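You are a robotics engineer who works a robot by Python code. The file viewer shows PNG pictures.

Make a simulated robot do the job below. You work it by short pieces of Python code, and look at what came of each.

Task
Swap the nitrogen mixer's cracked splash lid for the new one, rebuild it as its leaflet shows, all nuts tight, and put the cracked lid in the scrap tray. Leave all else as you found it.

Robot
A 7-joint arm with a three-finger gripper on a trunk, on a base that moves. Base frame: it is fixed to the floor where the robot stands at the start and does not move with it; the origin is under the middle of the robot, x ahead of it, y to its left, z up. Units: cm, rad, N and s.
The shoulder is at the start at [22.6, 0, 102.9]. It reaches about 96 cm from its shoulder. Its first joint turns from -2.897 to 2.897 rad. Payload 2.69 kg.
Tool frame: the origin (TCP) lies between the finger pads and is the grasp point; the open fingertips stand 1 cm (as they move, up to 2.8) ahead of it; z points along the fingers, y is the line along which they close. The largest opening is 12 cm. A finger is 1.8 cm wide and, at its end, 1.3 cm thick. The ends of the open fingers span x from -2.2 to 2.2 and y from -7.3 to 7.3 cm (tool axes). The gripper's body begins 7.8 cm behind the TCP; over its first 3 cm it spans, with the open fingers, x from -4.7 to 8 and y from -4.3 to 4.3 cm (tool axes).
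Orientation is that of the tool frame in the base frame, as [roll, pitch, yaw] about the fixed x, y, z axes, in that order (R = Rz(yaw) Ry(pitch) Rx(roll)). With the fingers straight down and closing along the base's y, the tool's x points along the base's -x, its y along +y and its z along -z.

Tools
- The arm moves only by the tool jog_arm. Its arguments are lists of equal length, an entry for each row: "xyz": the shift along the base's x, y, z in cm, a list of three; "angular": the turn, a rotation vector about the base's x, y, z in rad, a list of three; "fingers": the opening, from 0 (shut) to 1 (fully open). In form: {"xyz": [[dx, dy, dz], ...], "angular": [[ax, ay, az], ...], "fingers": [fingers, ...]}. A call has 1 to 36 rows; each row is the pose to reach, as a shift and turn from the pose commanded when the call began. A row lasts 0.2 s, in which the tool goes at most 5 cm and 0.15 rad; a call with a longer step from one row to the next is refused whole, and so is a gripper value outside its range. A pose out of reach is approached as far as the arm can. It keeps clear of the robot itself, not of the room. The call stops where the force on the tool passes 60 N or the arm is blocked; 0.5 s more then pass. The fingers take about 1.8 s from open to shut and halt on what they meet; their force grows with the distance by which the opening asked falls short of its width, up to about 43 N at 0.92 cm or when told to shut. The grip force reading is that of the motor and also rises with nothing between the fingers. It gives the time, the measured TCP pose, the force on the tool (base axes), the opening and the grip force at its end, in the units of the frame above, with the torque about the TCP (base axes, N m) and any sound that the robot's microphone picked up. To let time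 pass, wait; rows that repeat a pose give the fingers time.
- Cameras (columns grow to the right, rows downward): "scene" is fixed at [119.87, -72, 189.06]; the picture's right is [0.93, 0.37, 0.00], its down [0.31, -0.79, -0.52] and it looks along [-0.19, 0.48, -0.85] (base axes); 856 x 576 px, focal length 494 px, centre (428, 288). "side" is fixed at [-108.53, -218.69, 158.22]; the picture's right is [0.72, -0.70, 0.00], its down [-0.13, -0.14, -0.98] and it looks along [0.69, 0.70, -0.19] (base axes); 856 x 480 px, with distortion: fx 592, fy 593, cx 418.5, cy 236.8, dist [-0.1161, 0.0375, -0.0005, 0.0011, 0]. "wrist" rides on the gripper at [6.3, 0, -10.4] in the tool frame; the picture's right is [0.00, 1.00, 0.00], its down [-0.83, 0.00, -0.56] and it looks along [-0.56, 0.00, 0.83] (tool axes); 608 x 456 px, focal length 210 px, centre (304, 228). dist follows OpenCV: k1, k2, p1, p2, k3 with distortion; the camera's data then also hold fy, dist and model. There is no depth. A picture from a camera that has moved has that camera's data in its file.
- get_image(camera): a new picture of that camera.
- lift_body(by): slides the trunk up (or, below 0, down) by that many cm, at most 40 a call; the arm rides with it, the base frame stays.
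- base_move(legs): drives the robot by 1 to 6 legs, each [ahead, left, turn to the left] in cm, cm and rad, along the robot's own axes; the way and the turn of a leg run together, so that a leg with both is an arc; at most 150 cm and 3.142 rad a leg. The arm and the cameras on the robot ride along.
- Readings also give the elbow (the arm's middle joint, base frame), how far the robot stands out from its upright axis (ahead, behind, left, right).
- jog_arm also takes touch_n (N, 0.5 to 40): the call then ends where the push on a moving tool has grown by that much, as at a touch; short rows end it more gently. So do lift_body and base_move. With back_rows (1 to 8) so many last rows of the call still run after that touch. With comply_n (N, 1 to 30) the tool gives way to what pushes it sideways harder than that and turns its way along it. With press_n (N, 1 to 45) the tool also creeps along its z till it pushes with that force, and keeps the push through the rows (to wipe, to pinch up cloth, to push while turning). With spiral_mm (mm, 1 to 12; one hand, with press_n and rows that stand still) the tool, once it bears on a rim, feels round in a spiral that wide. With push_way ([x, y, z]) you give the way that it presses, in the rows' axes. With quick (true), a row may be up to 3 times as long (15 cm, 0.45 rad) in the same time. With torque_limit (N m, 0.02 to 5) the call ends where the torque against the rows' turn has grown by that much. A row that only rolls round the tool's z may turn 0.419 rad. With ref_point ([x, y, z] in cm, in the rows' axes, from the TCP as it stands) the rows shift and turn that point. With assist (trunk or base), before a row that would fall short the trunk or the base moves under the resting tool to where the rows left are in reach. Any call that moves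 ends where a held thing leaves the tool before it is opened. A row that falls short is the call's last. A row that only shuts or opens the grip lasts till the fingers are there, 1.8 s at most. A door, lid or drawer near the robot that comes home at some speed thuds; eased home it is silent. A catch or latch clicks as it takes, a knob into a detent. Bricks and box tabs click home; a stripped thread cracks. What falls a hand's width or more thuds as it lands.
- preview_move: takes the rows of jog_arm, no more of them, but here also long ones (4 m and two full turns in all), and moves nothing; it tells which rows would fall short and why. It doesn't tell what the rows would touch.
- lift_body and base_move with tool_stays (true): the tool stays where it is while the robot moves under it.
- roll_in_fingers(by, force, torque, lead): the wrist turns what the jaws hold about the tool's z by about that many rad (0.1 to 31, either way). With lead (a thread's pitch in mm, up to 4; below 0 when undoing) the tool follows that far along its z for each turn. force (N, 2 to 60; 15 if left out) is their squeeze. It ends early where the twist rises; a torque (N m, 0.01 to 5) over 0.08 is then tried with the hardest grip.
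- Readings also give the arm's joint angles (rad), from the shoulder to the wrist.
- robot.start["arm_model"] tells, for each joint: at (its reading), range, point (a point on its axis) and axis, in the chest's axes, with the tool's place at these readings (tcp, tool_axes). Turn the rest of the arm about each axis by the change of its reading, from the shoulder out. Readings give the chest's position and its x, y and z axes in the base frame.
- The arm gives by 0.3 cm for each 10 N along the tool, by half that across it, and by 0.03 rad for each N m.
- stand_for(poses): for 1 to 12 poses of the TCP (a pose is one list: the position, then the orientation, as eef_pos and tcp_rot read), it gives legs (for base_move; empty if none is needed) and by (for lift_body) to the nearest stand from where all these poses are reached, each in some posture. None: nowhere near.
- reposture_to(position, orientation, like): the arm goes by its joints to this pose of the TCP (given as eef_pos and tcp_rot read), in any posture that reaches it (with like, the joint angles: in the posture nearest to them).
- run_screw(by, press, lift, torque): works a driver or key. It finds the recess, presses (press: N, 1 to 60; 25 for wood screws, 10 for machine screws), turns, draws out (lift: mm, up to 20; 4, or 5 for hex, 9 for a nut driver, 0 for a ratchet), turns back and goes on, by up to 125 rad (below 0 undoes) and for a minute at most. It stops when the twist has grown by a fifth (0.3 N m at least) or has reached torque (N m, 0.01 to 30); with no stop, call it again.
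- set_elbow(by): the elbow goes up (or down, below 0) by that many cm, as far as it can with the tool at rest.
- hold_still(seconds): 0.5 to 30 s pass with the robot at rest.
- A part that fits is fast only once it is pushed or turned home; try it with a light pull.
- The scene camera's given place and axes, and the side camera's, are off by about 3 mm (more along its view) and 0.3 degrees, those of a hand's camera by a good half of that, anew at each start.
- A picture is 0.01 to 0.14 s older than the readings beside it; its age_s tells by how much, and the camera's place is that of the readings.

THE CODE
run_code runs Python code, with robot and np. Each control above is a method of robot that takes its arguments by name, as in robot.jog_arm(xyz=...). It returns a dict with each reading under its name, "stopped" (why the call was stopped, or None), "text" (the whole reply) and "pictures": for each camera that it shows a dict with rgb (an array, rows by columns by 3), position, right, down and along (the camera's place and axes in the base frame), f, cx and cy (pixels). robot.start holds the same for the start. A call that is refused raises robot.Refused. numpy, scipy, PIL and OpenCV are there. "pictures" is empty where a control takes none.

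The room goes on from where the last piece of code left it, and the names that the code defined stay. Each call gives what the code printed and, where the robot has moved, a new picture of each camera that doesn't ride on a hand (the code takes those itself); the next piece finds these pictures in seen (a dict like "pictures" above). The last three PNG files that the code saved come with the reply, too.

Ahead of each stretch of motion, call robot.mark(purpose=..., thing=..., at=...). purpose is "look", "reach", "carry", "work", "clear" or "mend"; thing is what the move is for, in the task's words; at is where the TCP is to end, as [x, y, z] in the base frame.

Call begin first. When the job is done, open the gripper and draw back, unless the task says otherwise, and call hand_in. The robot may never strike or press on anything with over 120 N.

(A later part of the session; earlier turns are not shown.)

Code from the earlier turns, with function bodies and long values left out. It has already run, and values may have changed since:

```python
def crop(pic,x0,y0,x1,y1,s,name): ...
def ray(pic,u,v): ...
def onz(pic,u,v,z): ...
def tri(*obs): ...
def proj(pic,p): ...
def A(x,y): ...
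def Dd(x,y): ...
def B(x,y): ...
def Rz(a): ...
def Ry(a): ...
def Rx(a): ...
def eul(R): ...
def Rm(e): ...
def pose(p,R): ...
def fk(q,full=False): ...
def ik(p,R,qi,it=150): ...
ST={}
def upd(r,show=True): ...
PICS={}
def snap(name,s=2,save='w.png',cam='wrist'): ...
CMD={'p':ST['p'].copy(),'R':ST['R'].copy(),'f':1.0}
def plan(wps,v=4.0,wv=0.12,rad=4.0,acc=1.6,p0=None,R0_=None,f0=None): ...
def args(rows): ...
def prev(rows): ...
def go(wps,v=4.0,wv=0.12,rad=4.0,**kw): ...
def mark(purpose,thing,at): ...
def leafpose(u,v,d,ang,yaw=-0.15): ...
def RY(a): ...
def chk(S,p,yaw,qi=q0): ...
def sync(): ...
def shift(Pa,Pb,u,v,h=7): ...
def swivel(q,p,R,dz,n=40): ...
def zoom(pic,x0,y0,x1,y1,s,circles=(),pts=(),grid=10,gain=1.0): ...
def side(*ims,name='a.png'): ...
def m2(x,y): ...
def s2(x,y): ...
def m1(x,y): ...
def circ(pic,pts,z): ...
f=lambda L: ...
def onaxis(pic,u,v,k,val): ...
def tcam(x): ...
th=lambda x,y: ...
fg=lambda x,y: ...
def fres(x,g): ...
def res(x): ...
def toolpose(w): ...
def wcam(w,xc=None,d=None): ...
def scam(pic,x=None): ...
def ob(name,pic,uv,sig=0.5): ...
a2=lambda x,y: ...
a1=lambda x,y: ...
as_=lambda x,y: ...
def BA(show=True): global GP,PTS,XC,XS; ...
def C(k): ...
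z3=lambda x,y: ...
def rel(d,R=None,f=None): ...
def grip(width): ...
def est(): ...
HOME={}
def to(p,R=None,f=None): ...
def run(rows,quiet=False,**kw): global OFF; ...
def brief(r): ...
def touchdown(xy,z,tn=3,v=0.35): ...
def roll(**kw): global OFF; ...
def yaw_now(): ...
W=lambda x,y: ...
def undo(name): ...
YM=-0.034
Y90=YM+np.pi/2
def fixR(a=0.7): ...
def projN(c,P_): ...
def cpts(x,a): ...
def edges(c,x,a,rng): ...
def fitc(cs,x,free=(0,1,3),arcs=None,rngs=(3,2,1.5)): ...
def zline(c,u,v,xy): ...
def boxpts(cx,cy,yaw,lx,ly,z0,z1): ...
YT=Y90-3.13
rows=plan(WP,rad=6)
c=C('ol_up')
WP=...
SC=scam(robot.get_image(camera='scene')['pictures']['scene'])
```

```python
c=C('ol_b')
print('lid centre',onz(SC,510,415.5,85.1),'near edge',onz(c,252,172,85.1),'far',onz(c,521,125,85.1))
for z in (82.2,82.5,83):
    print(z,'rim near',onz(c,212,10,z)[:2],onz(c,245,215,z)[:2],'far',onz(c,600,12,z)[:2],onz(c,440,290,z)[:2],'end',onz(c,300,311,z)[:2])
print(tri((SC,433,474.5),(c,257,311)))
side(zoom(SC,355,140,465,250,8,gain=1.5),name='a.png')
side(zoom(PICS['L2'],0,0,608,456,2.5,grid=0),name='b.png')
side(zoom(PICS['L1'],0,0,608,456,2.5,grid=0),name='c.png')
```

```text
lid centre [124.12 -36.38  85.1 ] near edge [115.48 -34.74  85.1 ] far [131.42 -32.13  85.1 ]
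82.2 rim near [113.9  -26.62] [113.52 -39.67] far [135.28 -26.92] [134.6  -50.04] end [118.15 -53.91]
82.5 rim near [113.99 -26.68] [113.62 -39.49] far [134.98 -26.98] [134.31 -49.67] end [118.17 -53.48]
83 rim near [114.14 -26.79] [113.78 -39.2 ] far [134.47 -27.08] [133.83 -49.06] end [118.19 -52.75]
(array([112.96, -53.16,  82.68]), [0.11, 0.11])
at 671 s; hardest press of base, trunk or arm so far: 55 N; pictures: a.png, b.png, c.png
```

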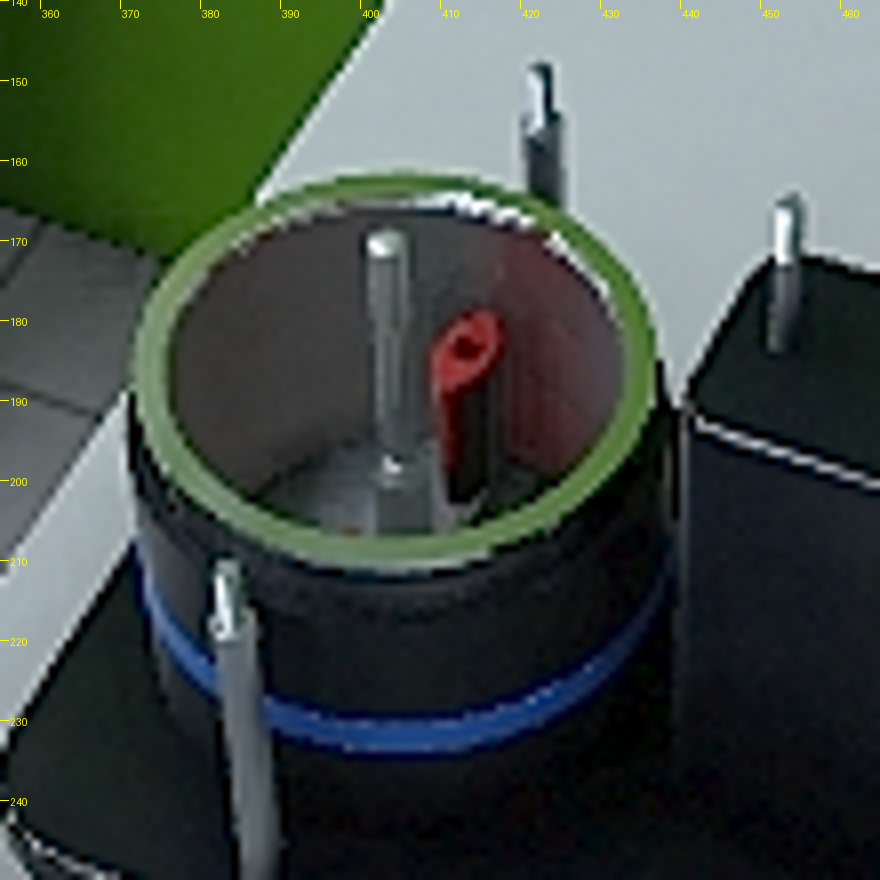

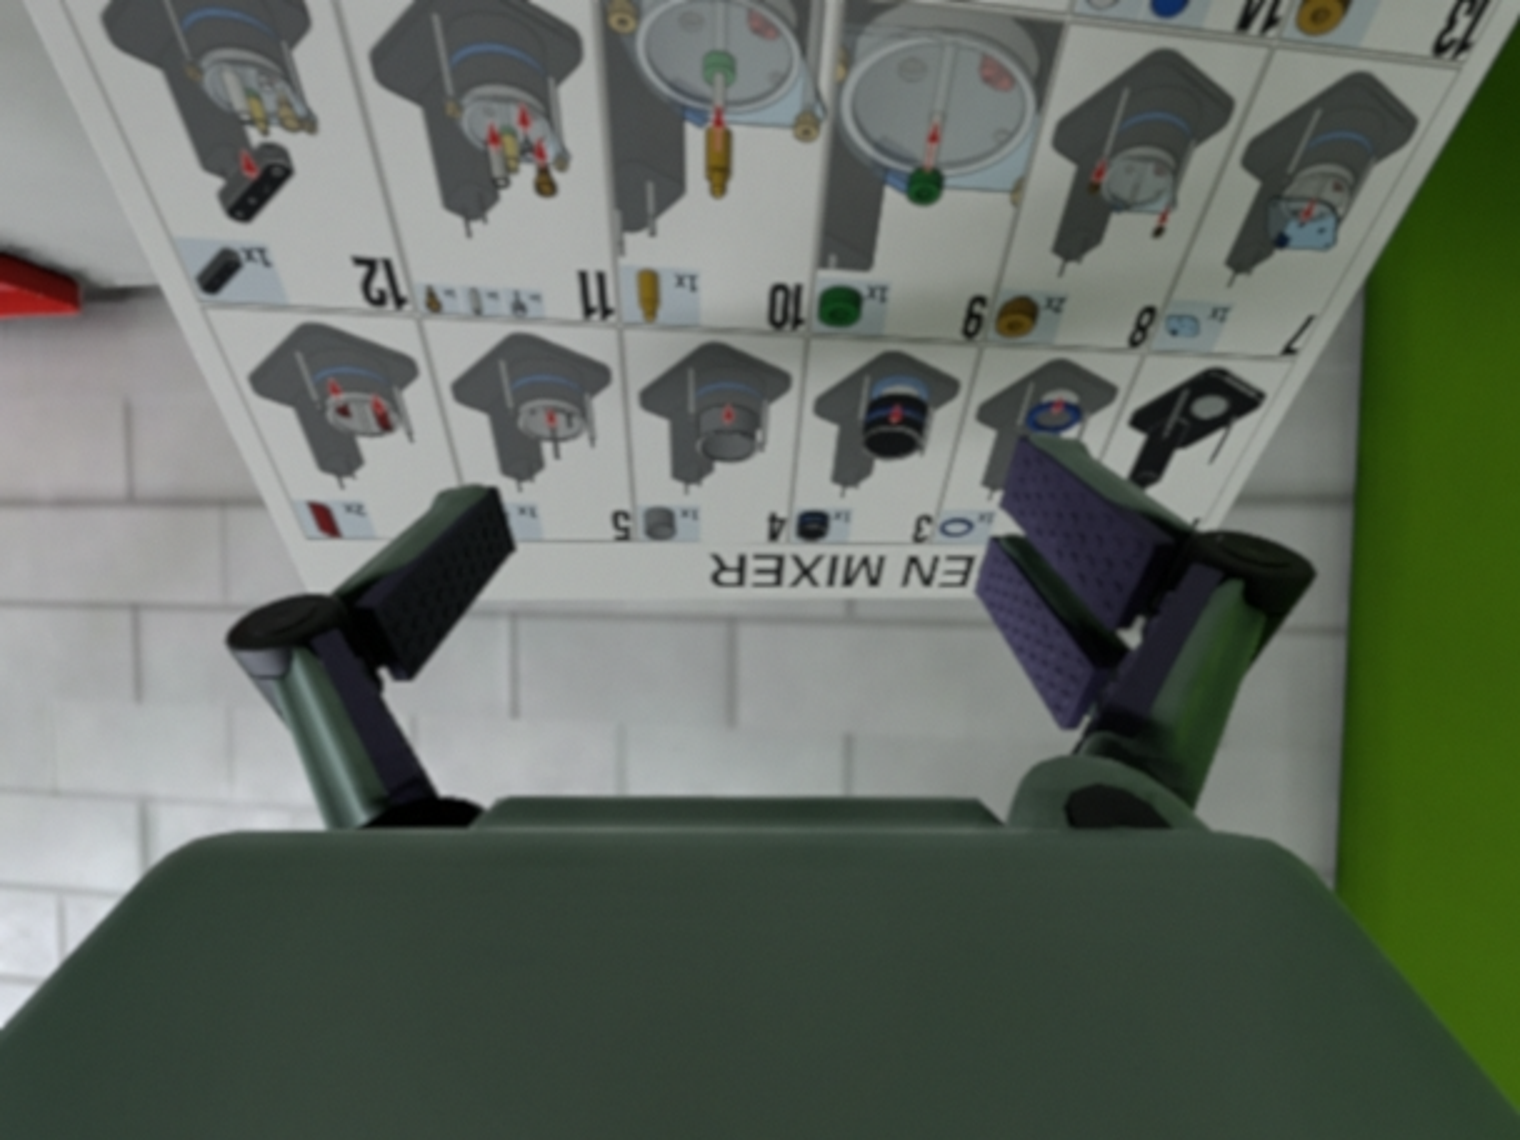

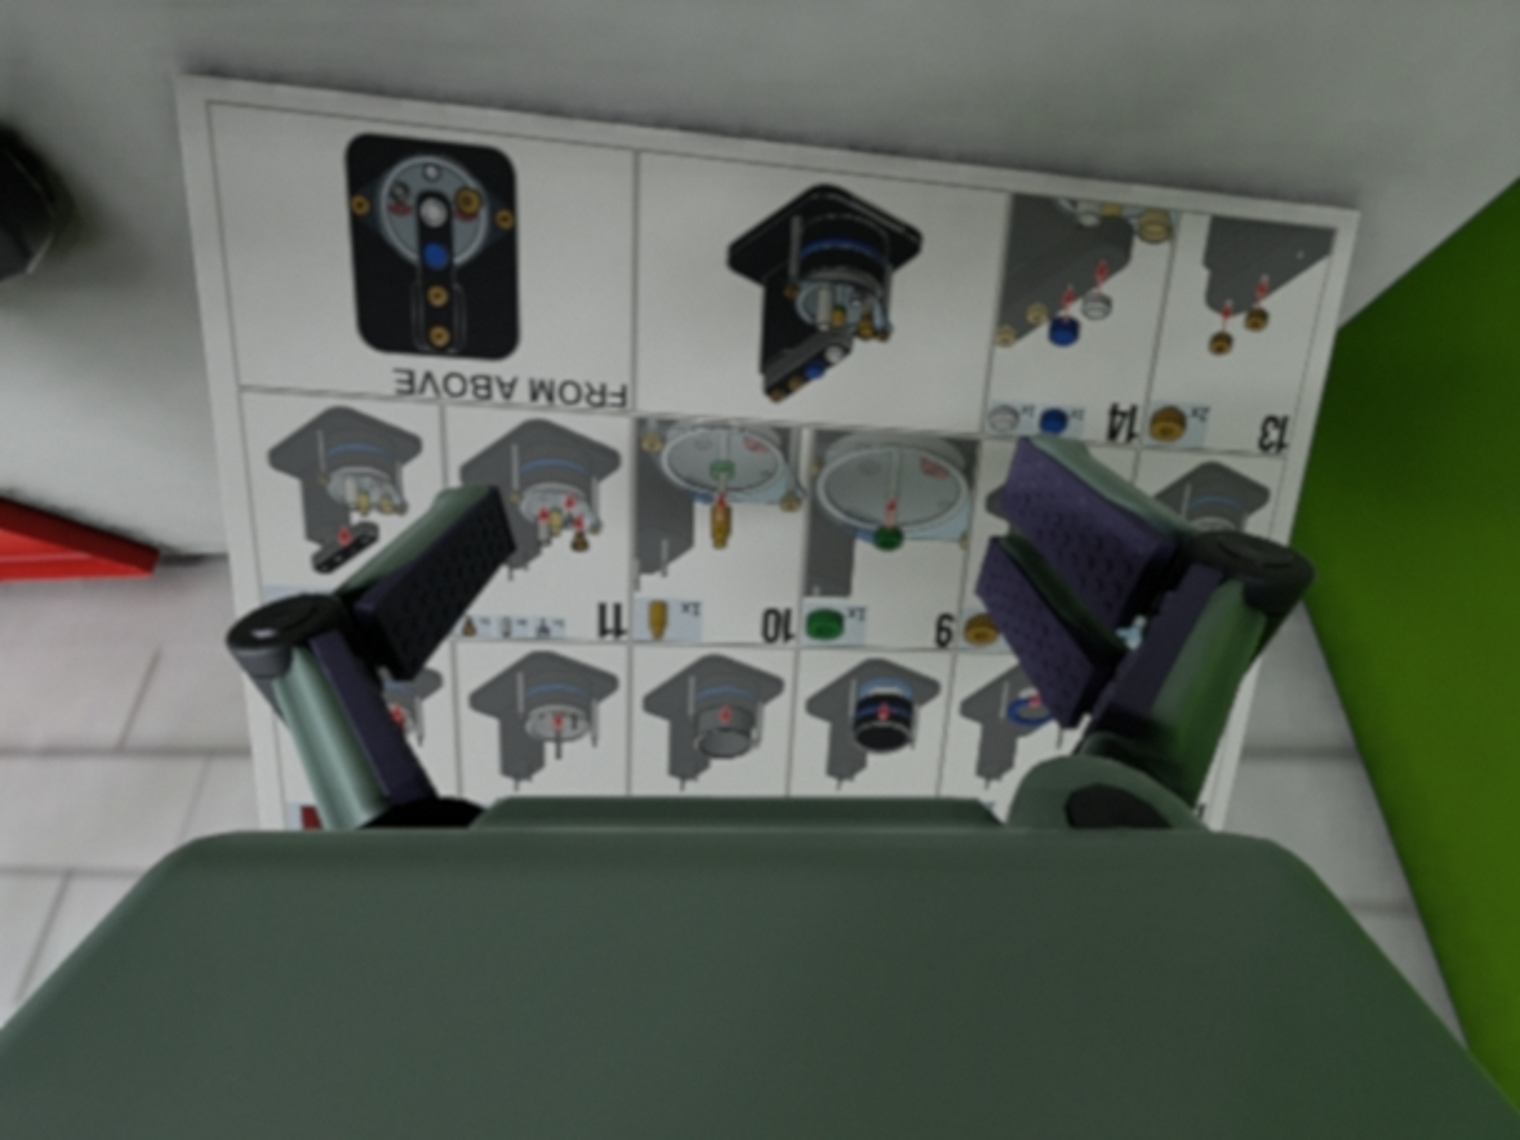

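```python
mark('carry','cracked splash lid',[118.7,-36.4,83.9])
go([to([118.7,-36.4,83.2])],v=0.5,touch_n=3)
snap('ol_p')
```

```text
t 673.5 p [118.86 -36.29  83.96] off [-0.12 -0.16 -0.27] rot [-0.0, 0.004, -1.589] F [-0.8, 0.1, -0.7] T [0.11, 0.01, -0.04] w 1.22 g 42.7 elb [ 83. -40. 107.] q7 1.791
    stopped in row 11: the force on the tool changed by as much as was asked; the commanded pose now lies on the row's line, as far along as the tool got
at 673 s; hardest press of base, trunk or arm so far: 55 N; pictures: scene, side, w.png
```

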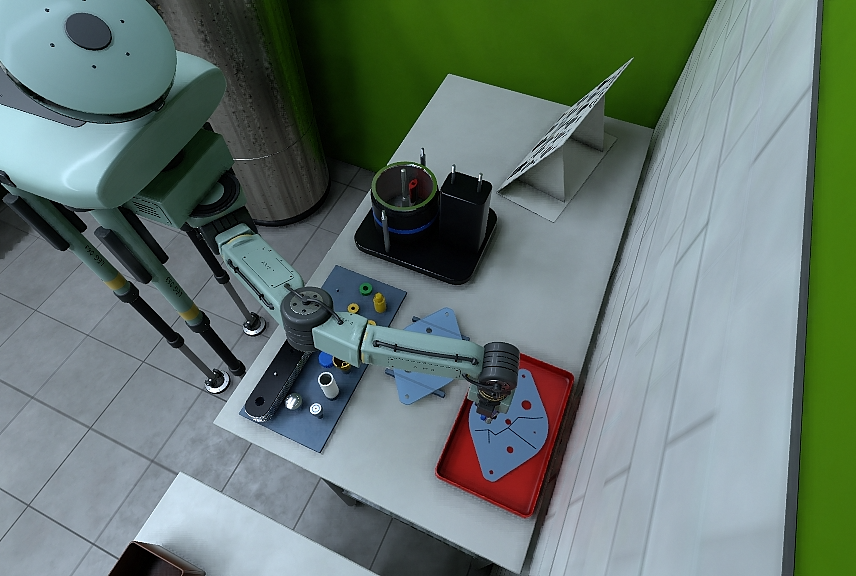

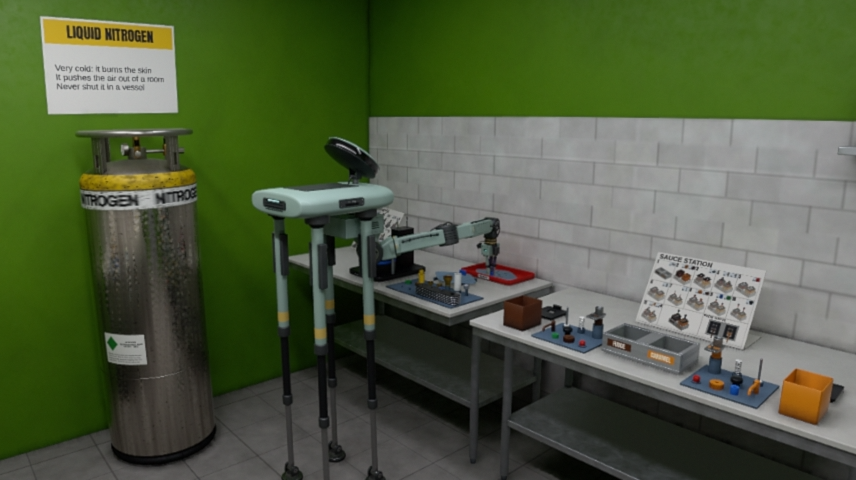

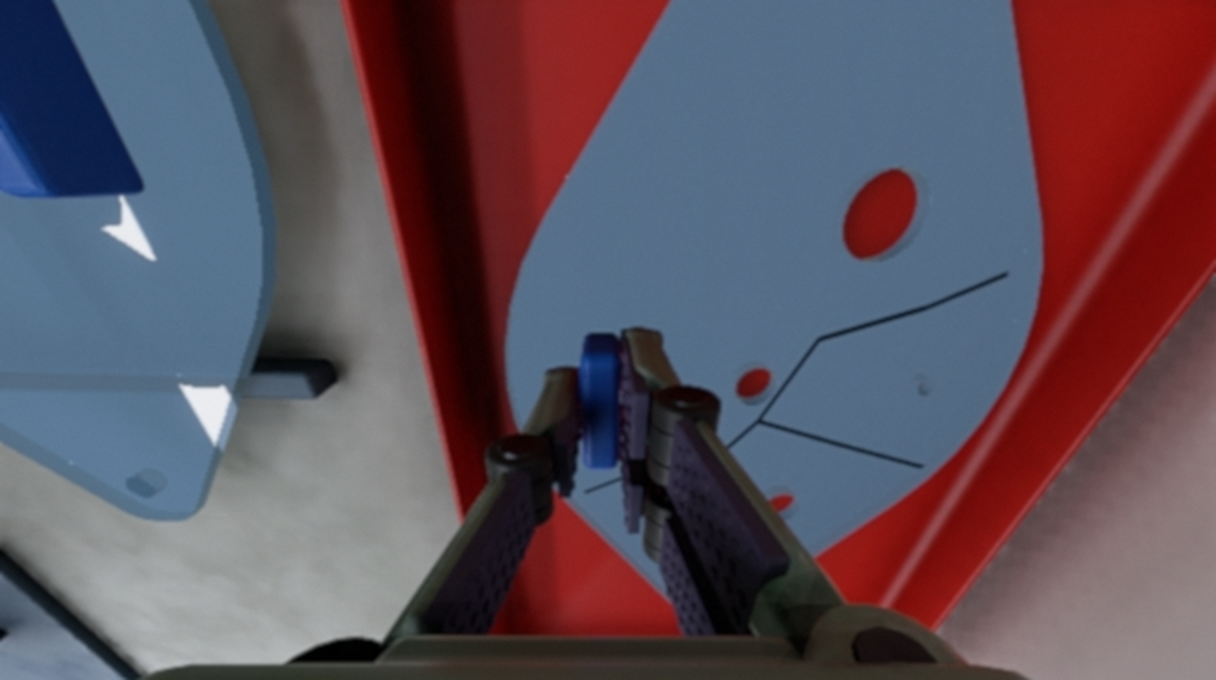

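```python
mark('clear','cracked splash lid',[118.8,-36.3,89])
grip(2.4)
mark('reach','new splash lid',[107.25,-28.35,88.2])
YN=Y90-0.007
WP=[rel([0,0,5]),to([115,-33.5,93],RY(YT+1.1)),to([109,-29.5,92.5],RY(YT+2.4)),to([107.25,-28.35,88.2],RY(YN))]
go(WP,rad=4,wv=0.14)
snap('nl_a');c=C('nl_a')
side(zoom(c,230,110,380,260,6,pts=boxpts(107.25,-28.35,-0.041,1.2,3.9,81.7,83.8)),name='a.png')
print(fitc(c,(99.13,-33.17,81.7,1.14),(0,1,3)),fitc(c,(99.13,-33.17,81.7,1.14),(0,1,2)),fitc(c,(101.94,-28.12,81.7,0.62),(0,1,3)))
print(fitc(C('ol_a'),(79.0,1.38,97.1,1.14),(0,1,3)),C('ol_a')['tcp'])
```

```text
t 674.0 p [118.87 -36.28  83.96] off [-0.06 -0.13 -0.27] rot [-0.0, 0.004, -1.589] F [0.6, 0.3, 1.1] T [0.0, 0.03, -0.02] w 2.36 g 0.0 elb [ 83. -40. 107.] q7 1.791
    mean force: [0.19, -0.05, -0.31]
t 679.7 p [107.28 -28.36  88.19] off [-0.04 -0.13 -0.28] rot [-0.002, -0.004, 1.537] F [-0.2, 0.6, 0.0] T [-0.07, -0.01, -0.02] w 2.36 g 0.0 elb [ 77. -48. 108.] q7 -0.857
(array([ 98.93, -33.09,  81.7 ,   1.18]), 0.04) (array([ 99.18, -33.14,  82.23,   1.14]), 0.04) (array([101.76, -27.88,  81.7 ,   0.7 ]), 0.16)
(array([78.97,  1.39, 97.1 ,  1.13]), 0.08) [ 87.08   6.33 103.57]
at 680 s; hardest press of base, trunk or arm so far: 55 N; pictures: scene, side, w.png, a.png
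```

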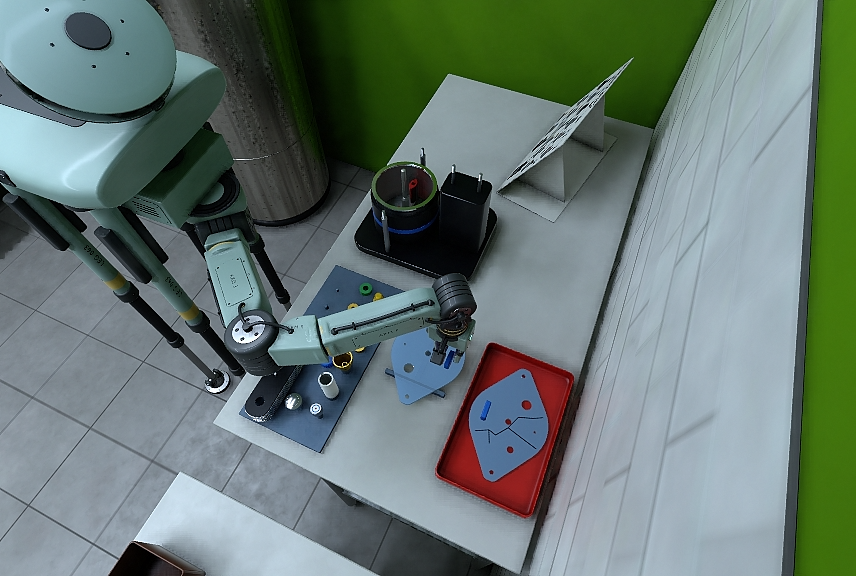

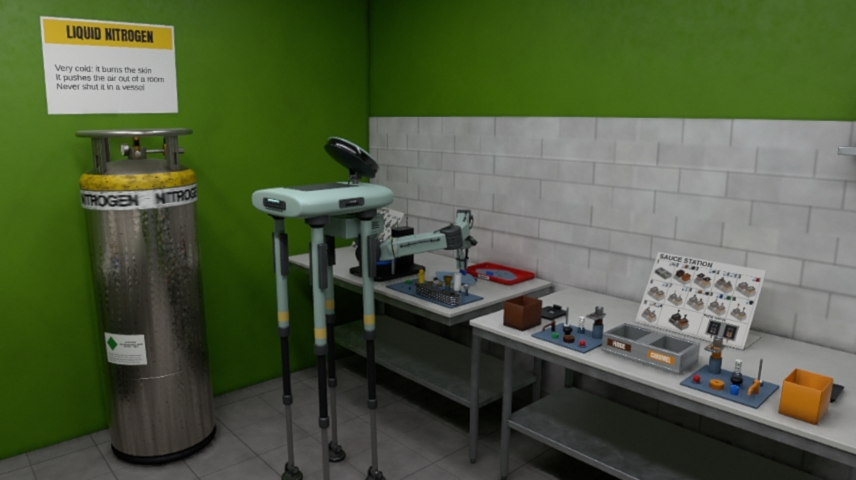

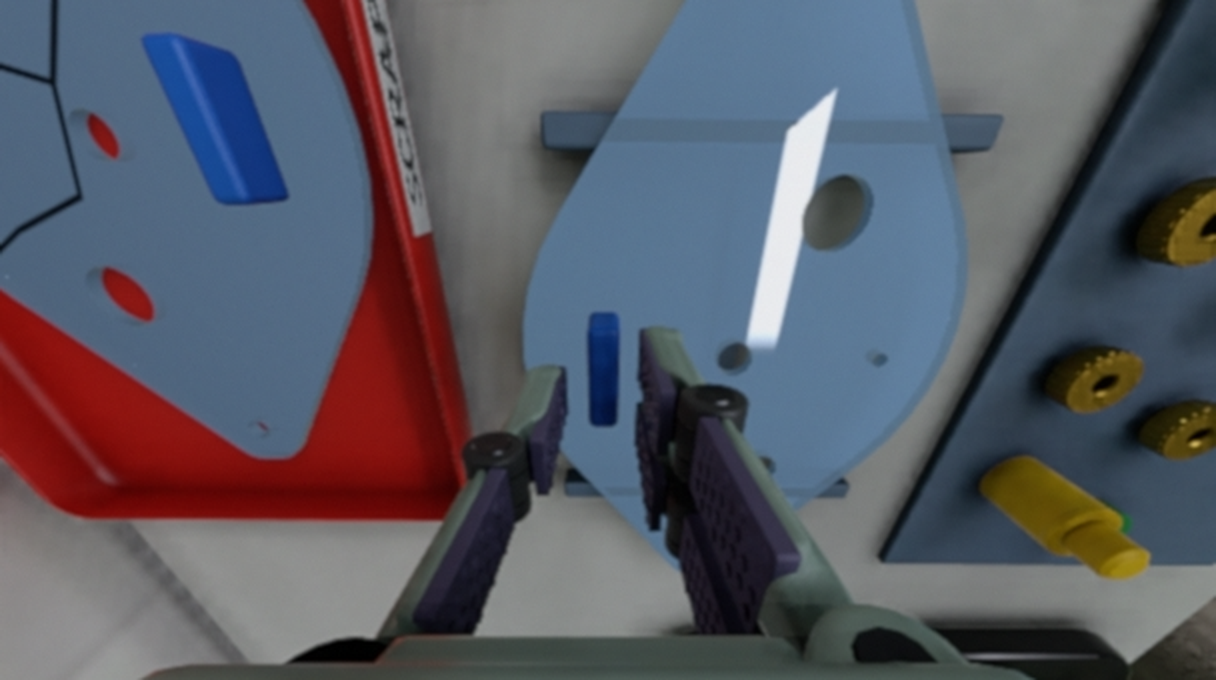

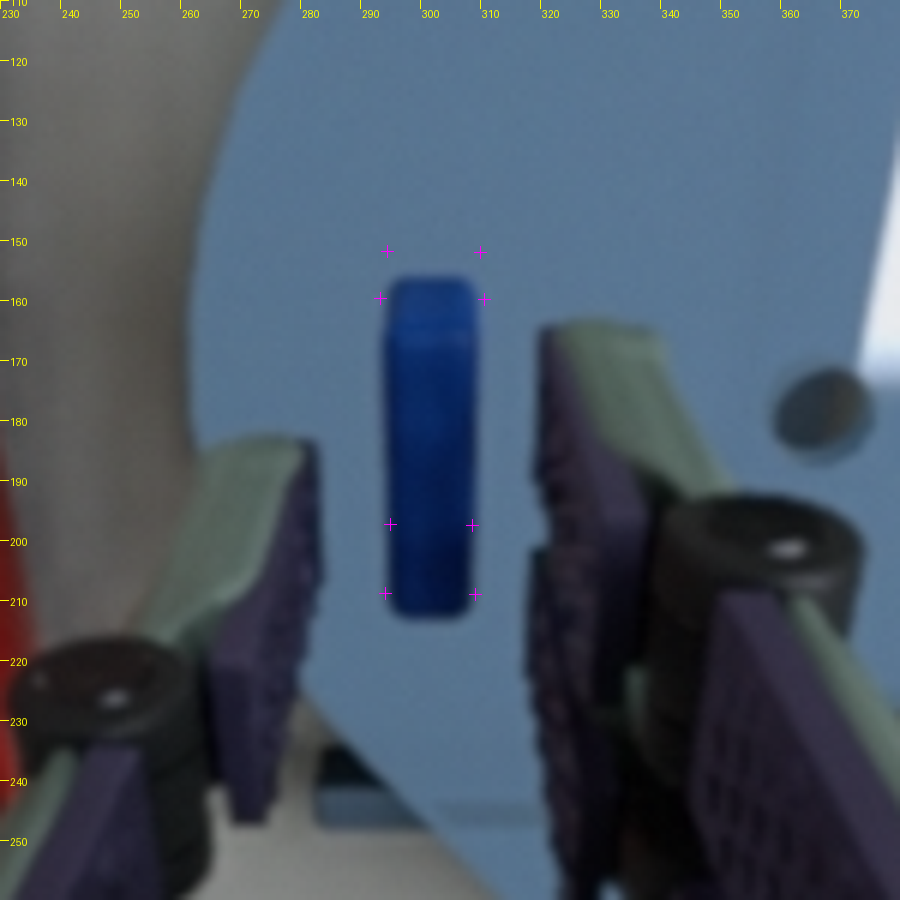

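```python
co=C('ol_a');cn=C('nl_a')
arc=[(-35,35),(150,215)]
Lo=fitc(co,(81.78,6.57,97.1,8.7),(0,1,3),arcs=arc,rngs=(5,3,2,1.5));print(Lo)
Ln=fitc(cn,(101.9,-28.0,82.0,Lo[0][3]),(0,1,2),arcs=arc,rngs=(5,3,2,1.5));print(Ln)
z=Ln[0][2]
print(fitc(cn,(99.1,-33.12,z,1.14),(0,1,3)),fitc(cn,(101.9,-27.95,z,0.68),(0,1,3)),fitc(cn,(95.9,-27.75,z,0.35),(0,1,3)))
print(fitc(co,(75.8,6.7,97.1,0.35),(0,1,3)))
print('tab old',onz(co,301.3,152,97.1),onz(co,300.8,208.3,99.2),'new',onz(cn,301.8,156,z),onz(cn,301.5,213,z+2.1))
side(zoom(co,340,60,500,250,5,circles=[Lo[0]]),zoom(cn,340,60,500,250,5,circles=[Ln[0]]),name='a.png')
```

```text
(array([81.78,  6.47, 97.1 ,  8.63]), 0.03)
(array([101.9 , -28.03,  82.08,   8.63]), 0.08)
(array([ 99.11, -33.12,  82.08,   1.15]), 0.03) (array([101.88, -28.02,  82.08,   0.69]), 0.08) (array([ 95.91, -27.84,  82.08,   0.28]), 0.03)
(array([75.84,  6.65, 97.1 ,  0.27]), 0.02)
tab old [87.06  4.34 97.1 ] [87.19  8.18 99.2 ] new [107.21 -30.1   82.08] [107.35 -26.25  84.18]
at 680 s; hardest press of base, trunk or arm so far: 55 N; pictures: a.png
```

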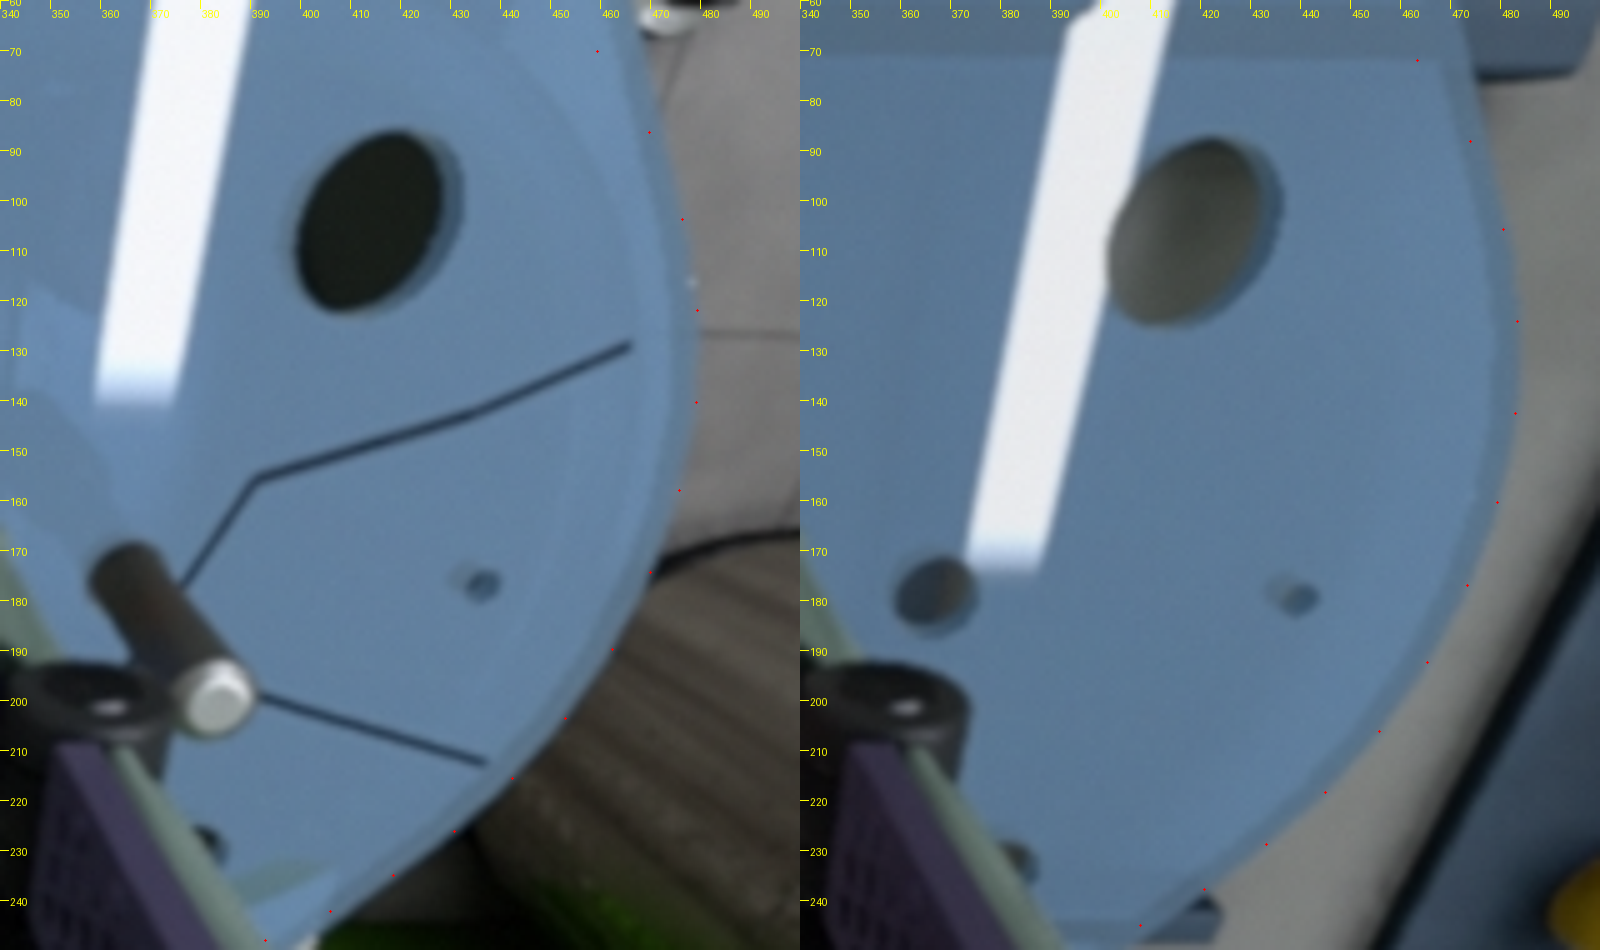

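```python
mark('reach','new splash lid',[107.25,-28.1,85.05])
go([to([107.25,-28.1,85.08],RY(Y90-0.003))],v=1.0,touch_n=5)
grip(0)
snap('nl_g')
def intool(k,x,free,**kw):
    c=C(k);cc=dict(c);R=c['R'];p=c['tcp']
    # camera expressed in a level Y90 frame at the TCP
    M=RY(Y90)@R.T
    for a in('right','down','along'): cc[a]=M@c[a]
    cc['position']=M@(c['position']-p)
    return fitc(cc,x,free,**kw)
for k in('ol_g','ol_up','nl_g'):
    print(k,intool(k,(-5.33,0.15,-2.94,8.63),(0,1,2),arcs=arc,rngs=(5,3,2,1.5)),intool(k,(-8.1,-4.98,-2.94,1.14),(0,1)),intool(k,(-11.25,0.3,-2.94,0.28),(0,1)))
```

```text
t 681.7 p [107.26 -28.08  85.13] off [-0.03 -0.13 -0.26] rot [-0.002, -0.004, 1.535] F [0.2, 0.3, -0.1] T [0.03, 0.01, -0.02] w 2.36 g 0.1 elb [ 77. -49. 107.] q7 -0.843
t 682.6 p [107.25 -28.09  85.11] off [-0.03 -0.13 -0.26] rot [-0.002, -0.004, 1.535] F [-0.2, -0.2, 0.0] T [-0.01, -0.01, -0.02] w 1.21 g 40.2 elb [ 77. -49. 107.] q7 -0.843
    mean force: [-0.28, -0.01, -0.02]
ol_g (array([-5.32,  0.17, -2.95,  8.63]), 0.13) (array([-8.08, -4.92, -2.94,  1.14]), 0.03) (array([-11.25,   0.33,  -2.94,   0.28]), 0.01)
ol_up (array([-5.32,  0.17, -2.95,  8.63]), 0.19) (array([-8.07, -4.95, -2.94,  1.14]), 0.22) (array([-11.26,   0.33,  -2.94,   0.28]), 0.22)
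nl_g (array([-5.36, -0.  , -3.01,  8.63]), 0.06) (array([-8.08, -5.08, -2.94,  1.14]), 0.24) (array([-11.27,   0.17,  -2.94,   0.28]), 0.21)
at 683 s; hardest press of base, trunk or arm so far: 55 N; pictures: scene, side, w.png
```

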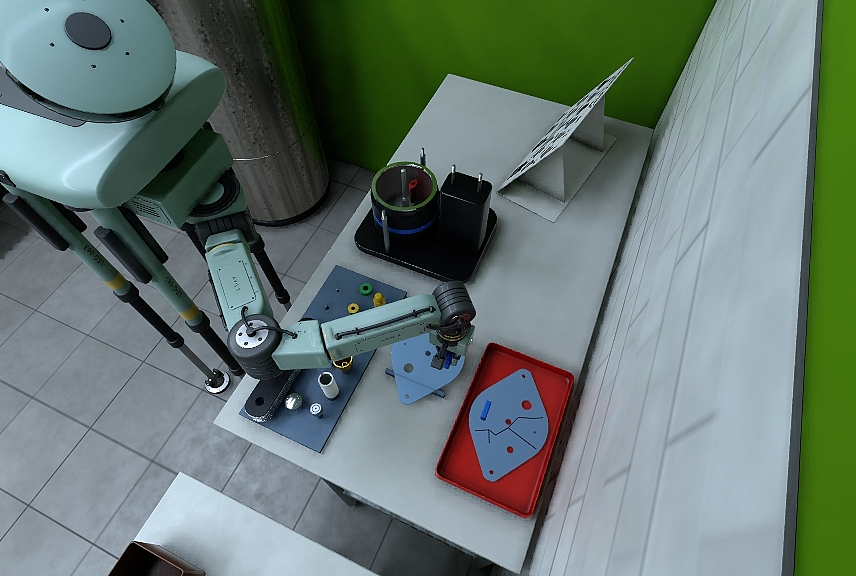

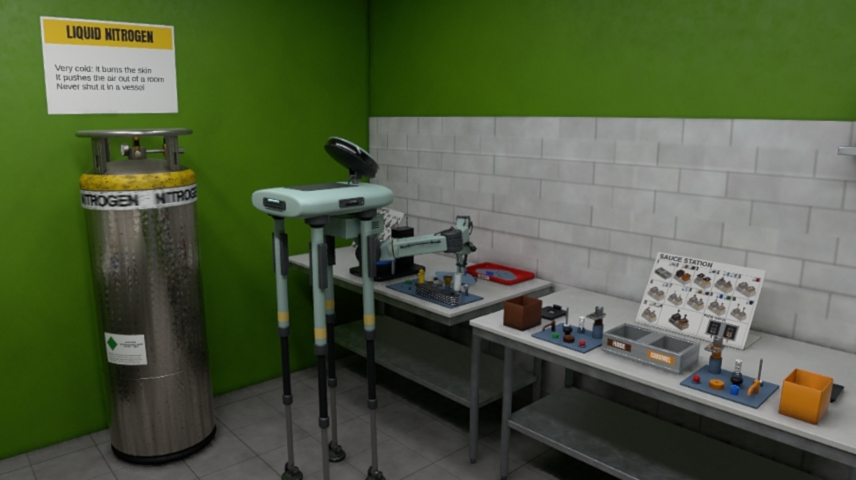

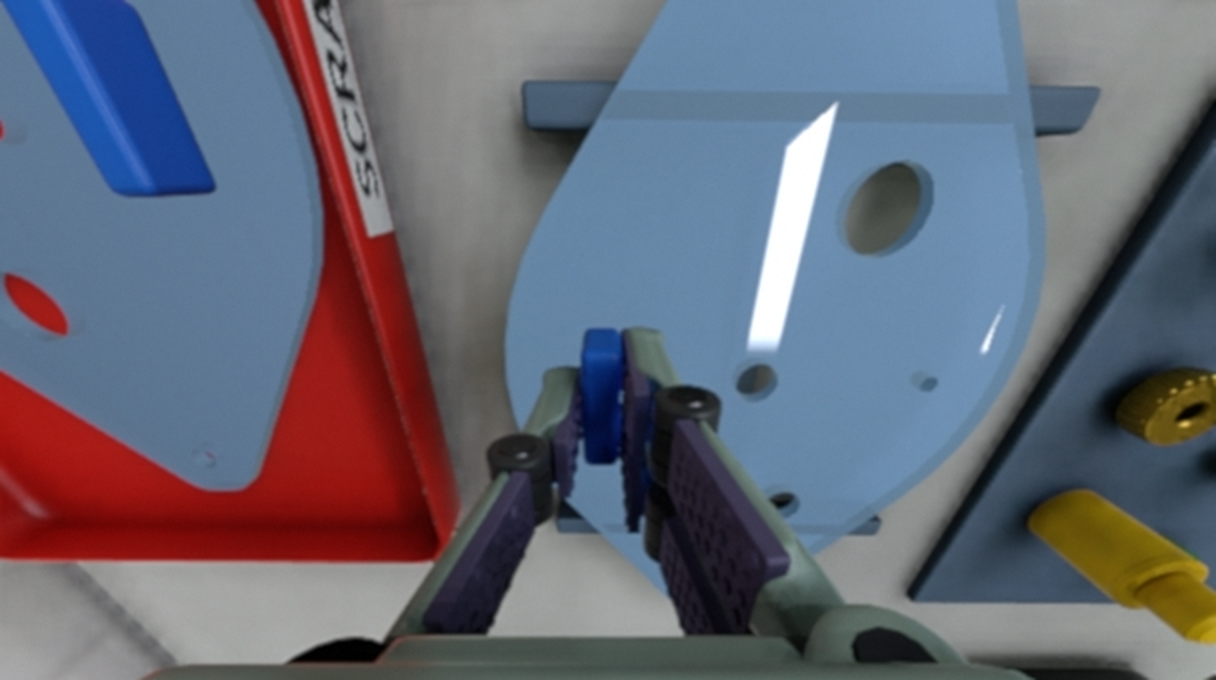

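```python
mark('carry','new splash lid',[87.13,6.54,100.1])
RL=RY(Y90+0.001)
WP=[rel([0,0,8]),to([93,-23,104.5],RL),to([87.2,-12,106.8]),to([87.15,3,106.6]),to([87.15,6.5,106.0])]
rows=plan(WP,rad=5);prev(rows);run(rows)
snap('nl_b');c=C('nl_b')
print(intool('nl_b',(-5.33,0.0,-2.94,8.63),(0,1,2),arcs=arc,rngs=(5,3,2,1.5)))
SC=scam(robot.get_image(camera='scene')['pictures']['scene'])
side(zoom(c,330,150,420,240,9),zoom(C('ol_up'),330,150,420,240,9),name='a.png')
```

```text
17 every row is in reach
t 686.4 p [ 87.14   6.69 106.14] off [-0.04  0.01 -0.16] rot [-0.002, -0.007, 1.542] F [0.8, -0.2, -1.8] T [-0.01, -0.1, 0.0] w 1.21 g 43.1 elb [ 83. -28. 120.] q7 -0.012
(array([-5.32, -0.  , -2.95,  8.63]), 0.05)
at 686 s; hardest press of base, trunk or arm so far: 55 N; pictures: scene, side, w.png, a.png
```

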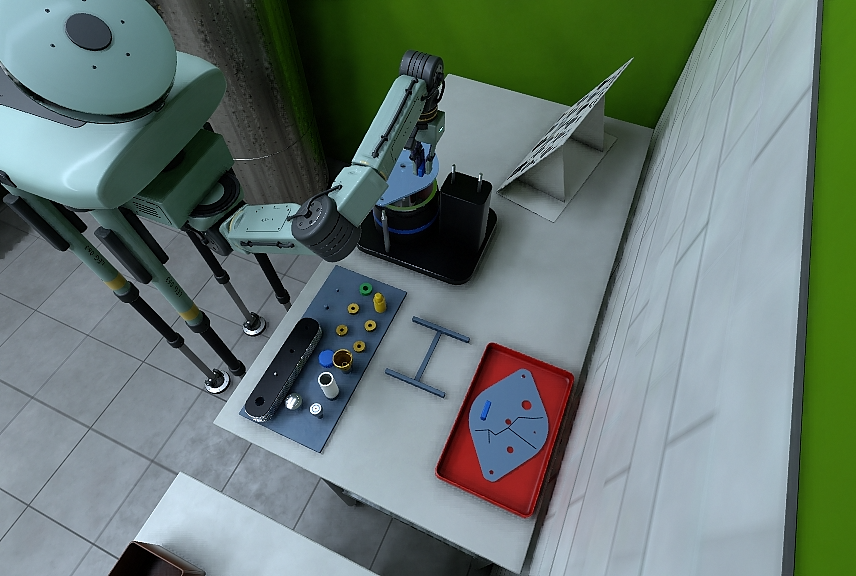

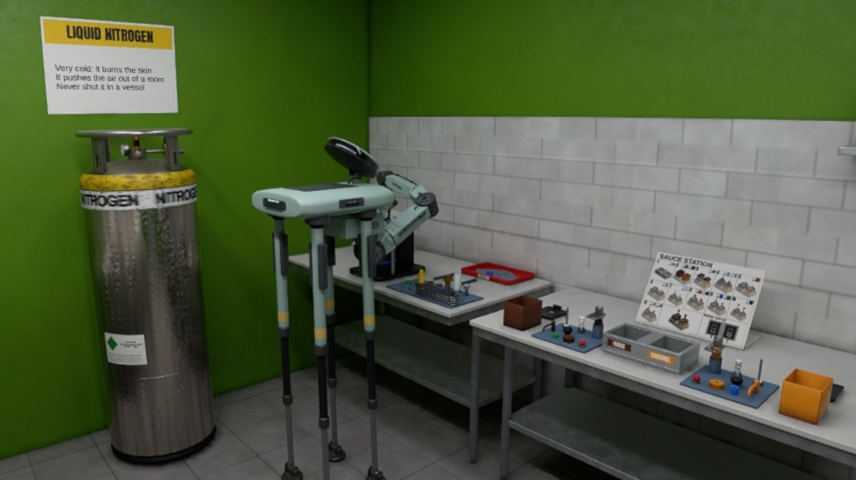

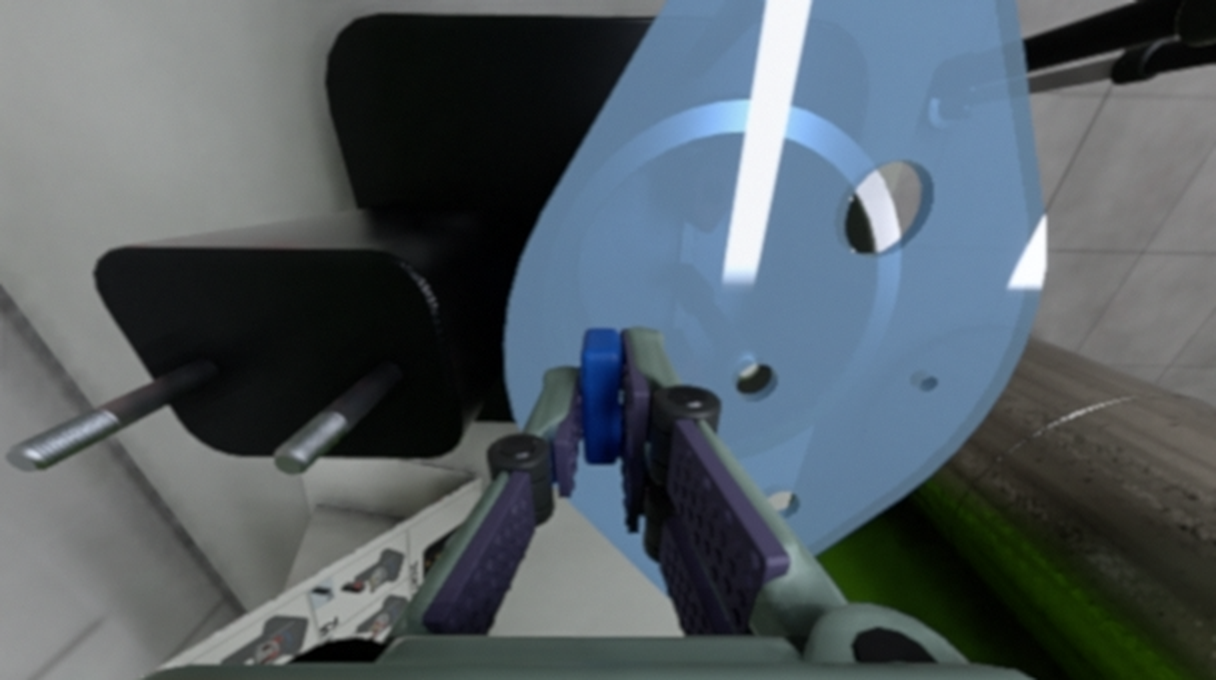

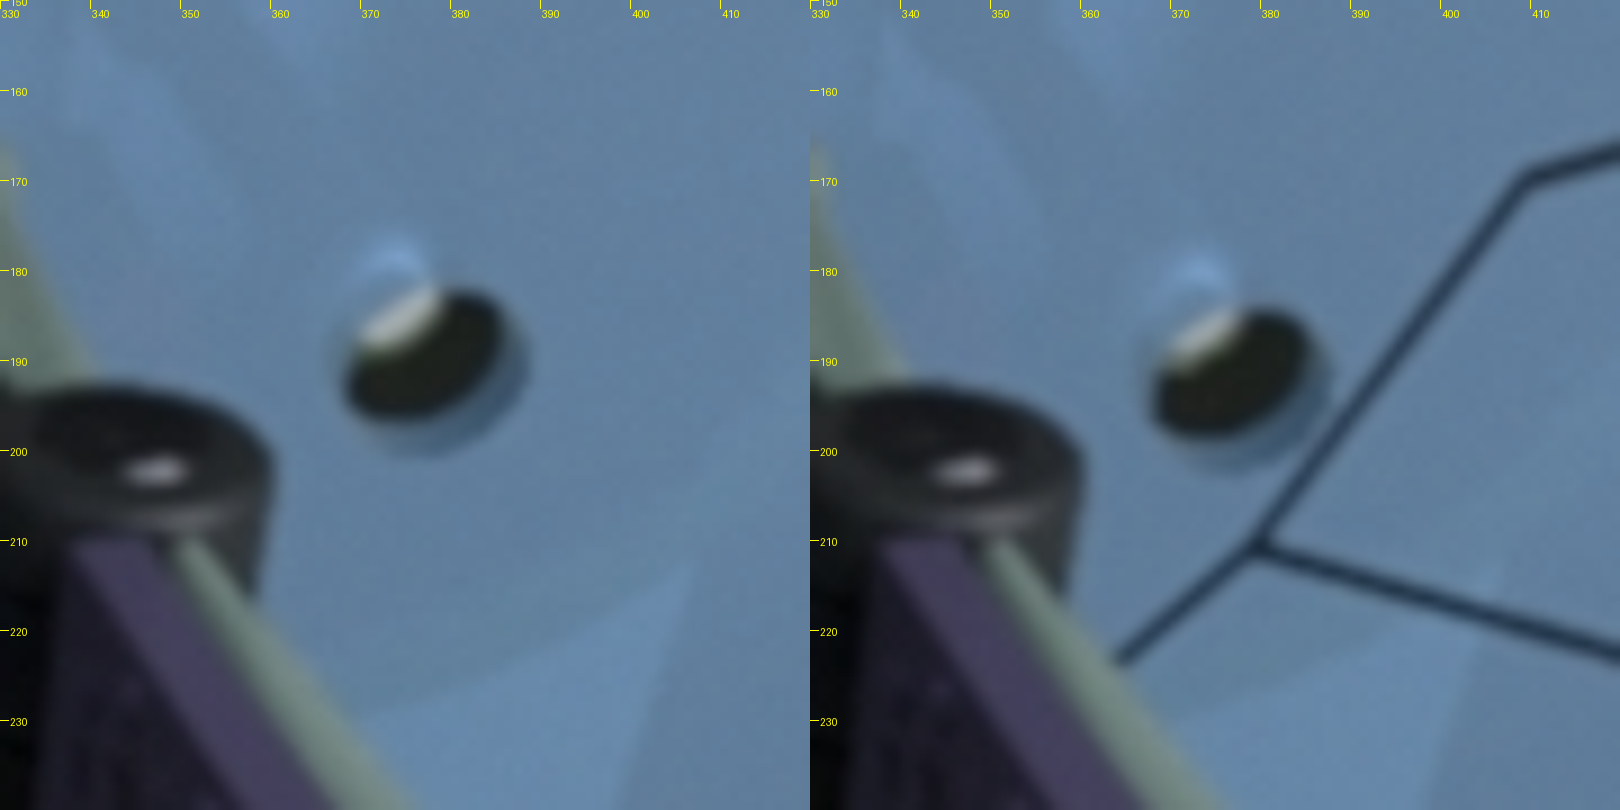

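```python
for k in ('ol_a','ol_up','nl_b'):
    c=C(k)
    print(k,c['tcp'],'A',fitc(c,(94.72,6.07,108.3,0.36),(0,1)),'B',fitc(c,(101.17,5.85,108.3,0.36),(0,1)))
for k in ('ol_a','ol_g'):
    print(k,'shaft',fitc(C(k),(81.78,6.55,101.4,0.45),(0,1,3)))
for k in ('ol_up','nl_b'):
    c=C(k);print(k,'hole',fitc(c,(c['tcp'][0]-5.33,c['tcp'][1]+0.1,c['tcp'][2]-2.95,0.69),(0,1,3),arcs=[(90,250)]),'lid',fitc(c,(c['tcp'][0]-5.33,c['tcp'][1]+0.1,c['tcp'][2]-2.95,8.63),(0,1,2),arcs=arc,rngs=(5,3,2,1.5)))
A_=(94.72,6.07,108.3,0.36);B_=(101.17,5.85,108.3,0.36)
side(zoom(C('ol_up'),10,170,230,250,7,circles=[A_,B_]),name='a.png')
side(zoom(C('nl_b'),0,170,220,250,7,circles=[A_,B_]),name='b.png')
side(zoom(C('nl_b'),355,165,405,215,14,circles=[(81.78,6.55,101.4,0.45),(81.78,6.55,101.25,0.6)]),zoom(C('ol_up'),355,165,405,215,14,circles=[(81.78,6.55,101.4,0.45),(81.78,6.55,101.25,0.6)]),name='c.png')
```

```text
ol_a [ 87.08   6.33 103.57] A (array([ 94.59,   5.93, 108.3 ,   0.36]), 0.1) B (array([101.21,   5.86, 108.3 ,   0.36]), 0.05)
ol_up [ 87.19   6.34 106.61] A (array([ 94.61,   6.07, 108.3 ,   0.36]), 0.25) B (array([101.06,   5.87, 108.3 ,   0.36]), 0.11)
nl_b [ 87.14   6.69 106.14] A (array([ 94.61,   6.12, 108.3 ,   0.36]), 0.2) B (array([101.05,   5.9 , 108.3 ,   0.36]), 0.15)
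ol_a shaft (array([ 81.59,   6.56, 101.4 ,   0.41]), 0.02)
ol_g shaft (array([ 81.73,   6.59, 101.4 ,   0.56]), 0.26)
ol_up hole (array([ 81.59,   6.64, 103.66,   0.58]), 0.15) lid (array([ 81.91,   6.45, 103.57,   8.63]), 0.21)
nl_b hole (array([ 81.82,   6.65, 103.19,   0.67]), 0.22) lid (array([ 81.84,   6.69, 103.14,   8.63]), 0.02)
at 686 s; hardest press of base, trunk or arm so far: 55 N; pictures: a.png, b.png, c.png
```

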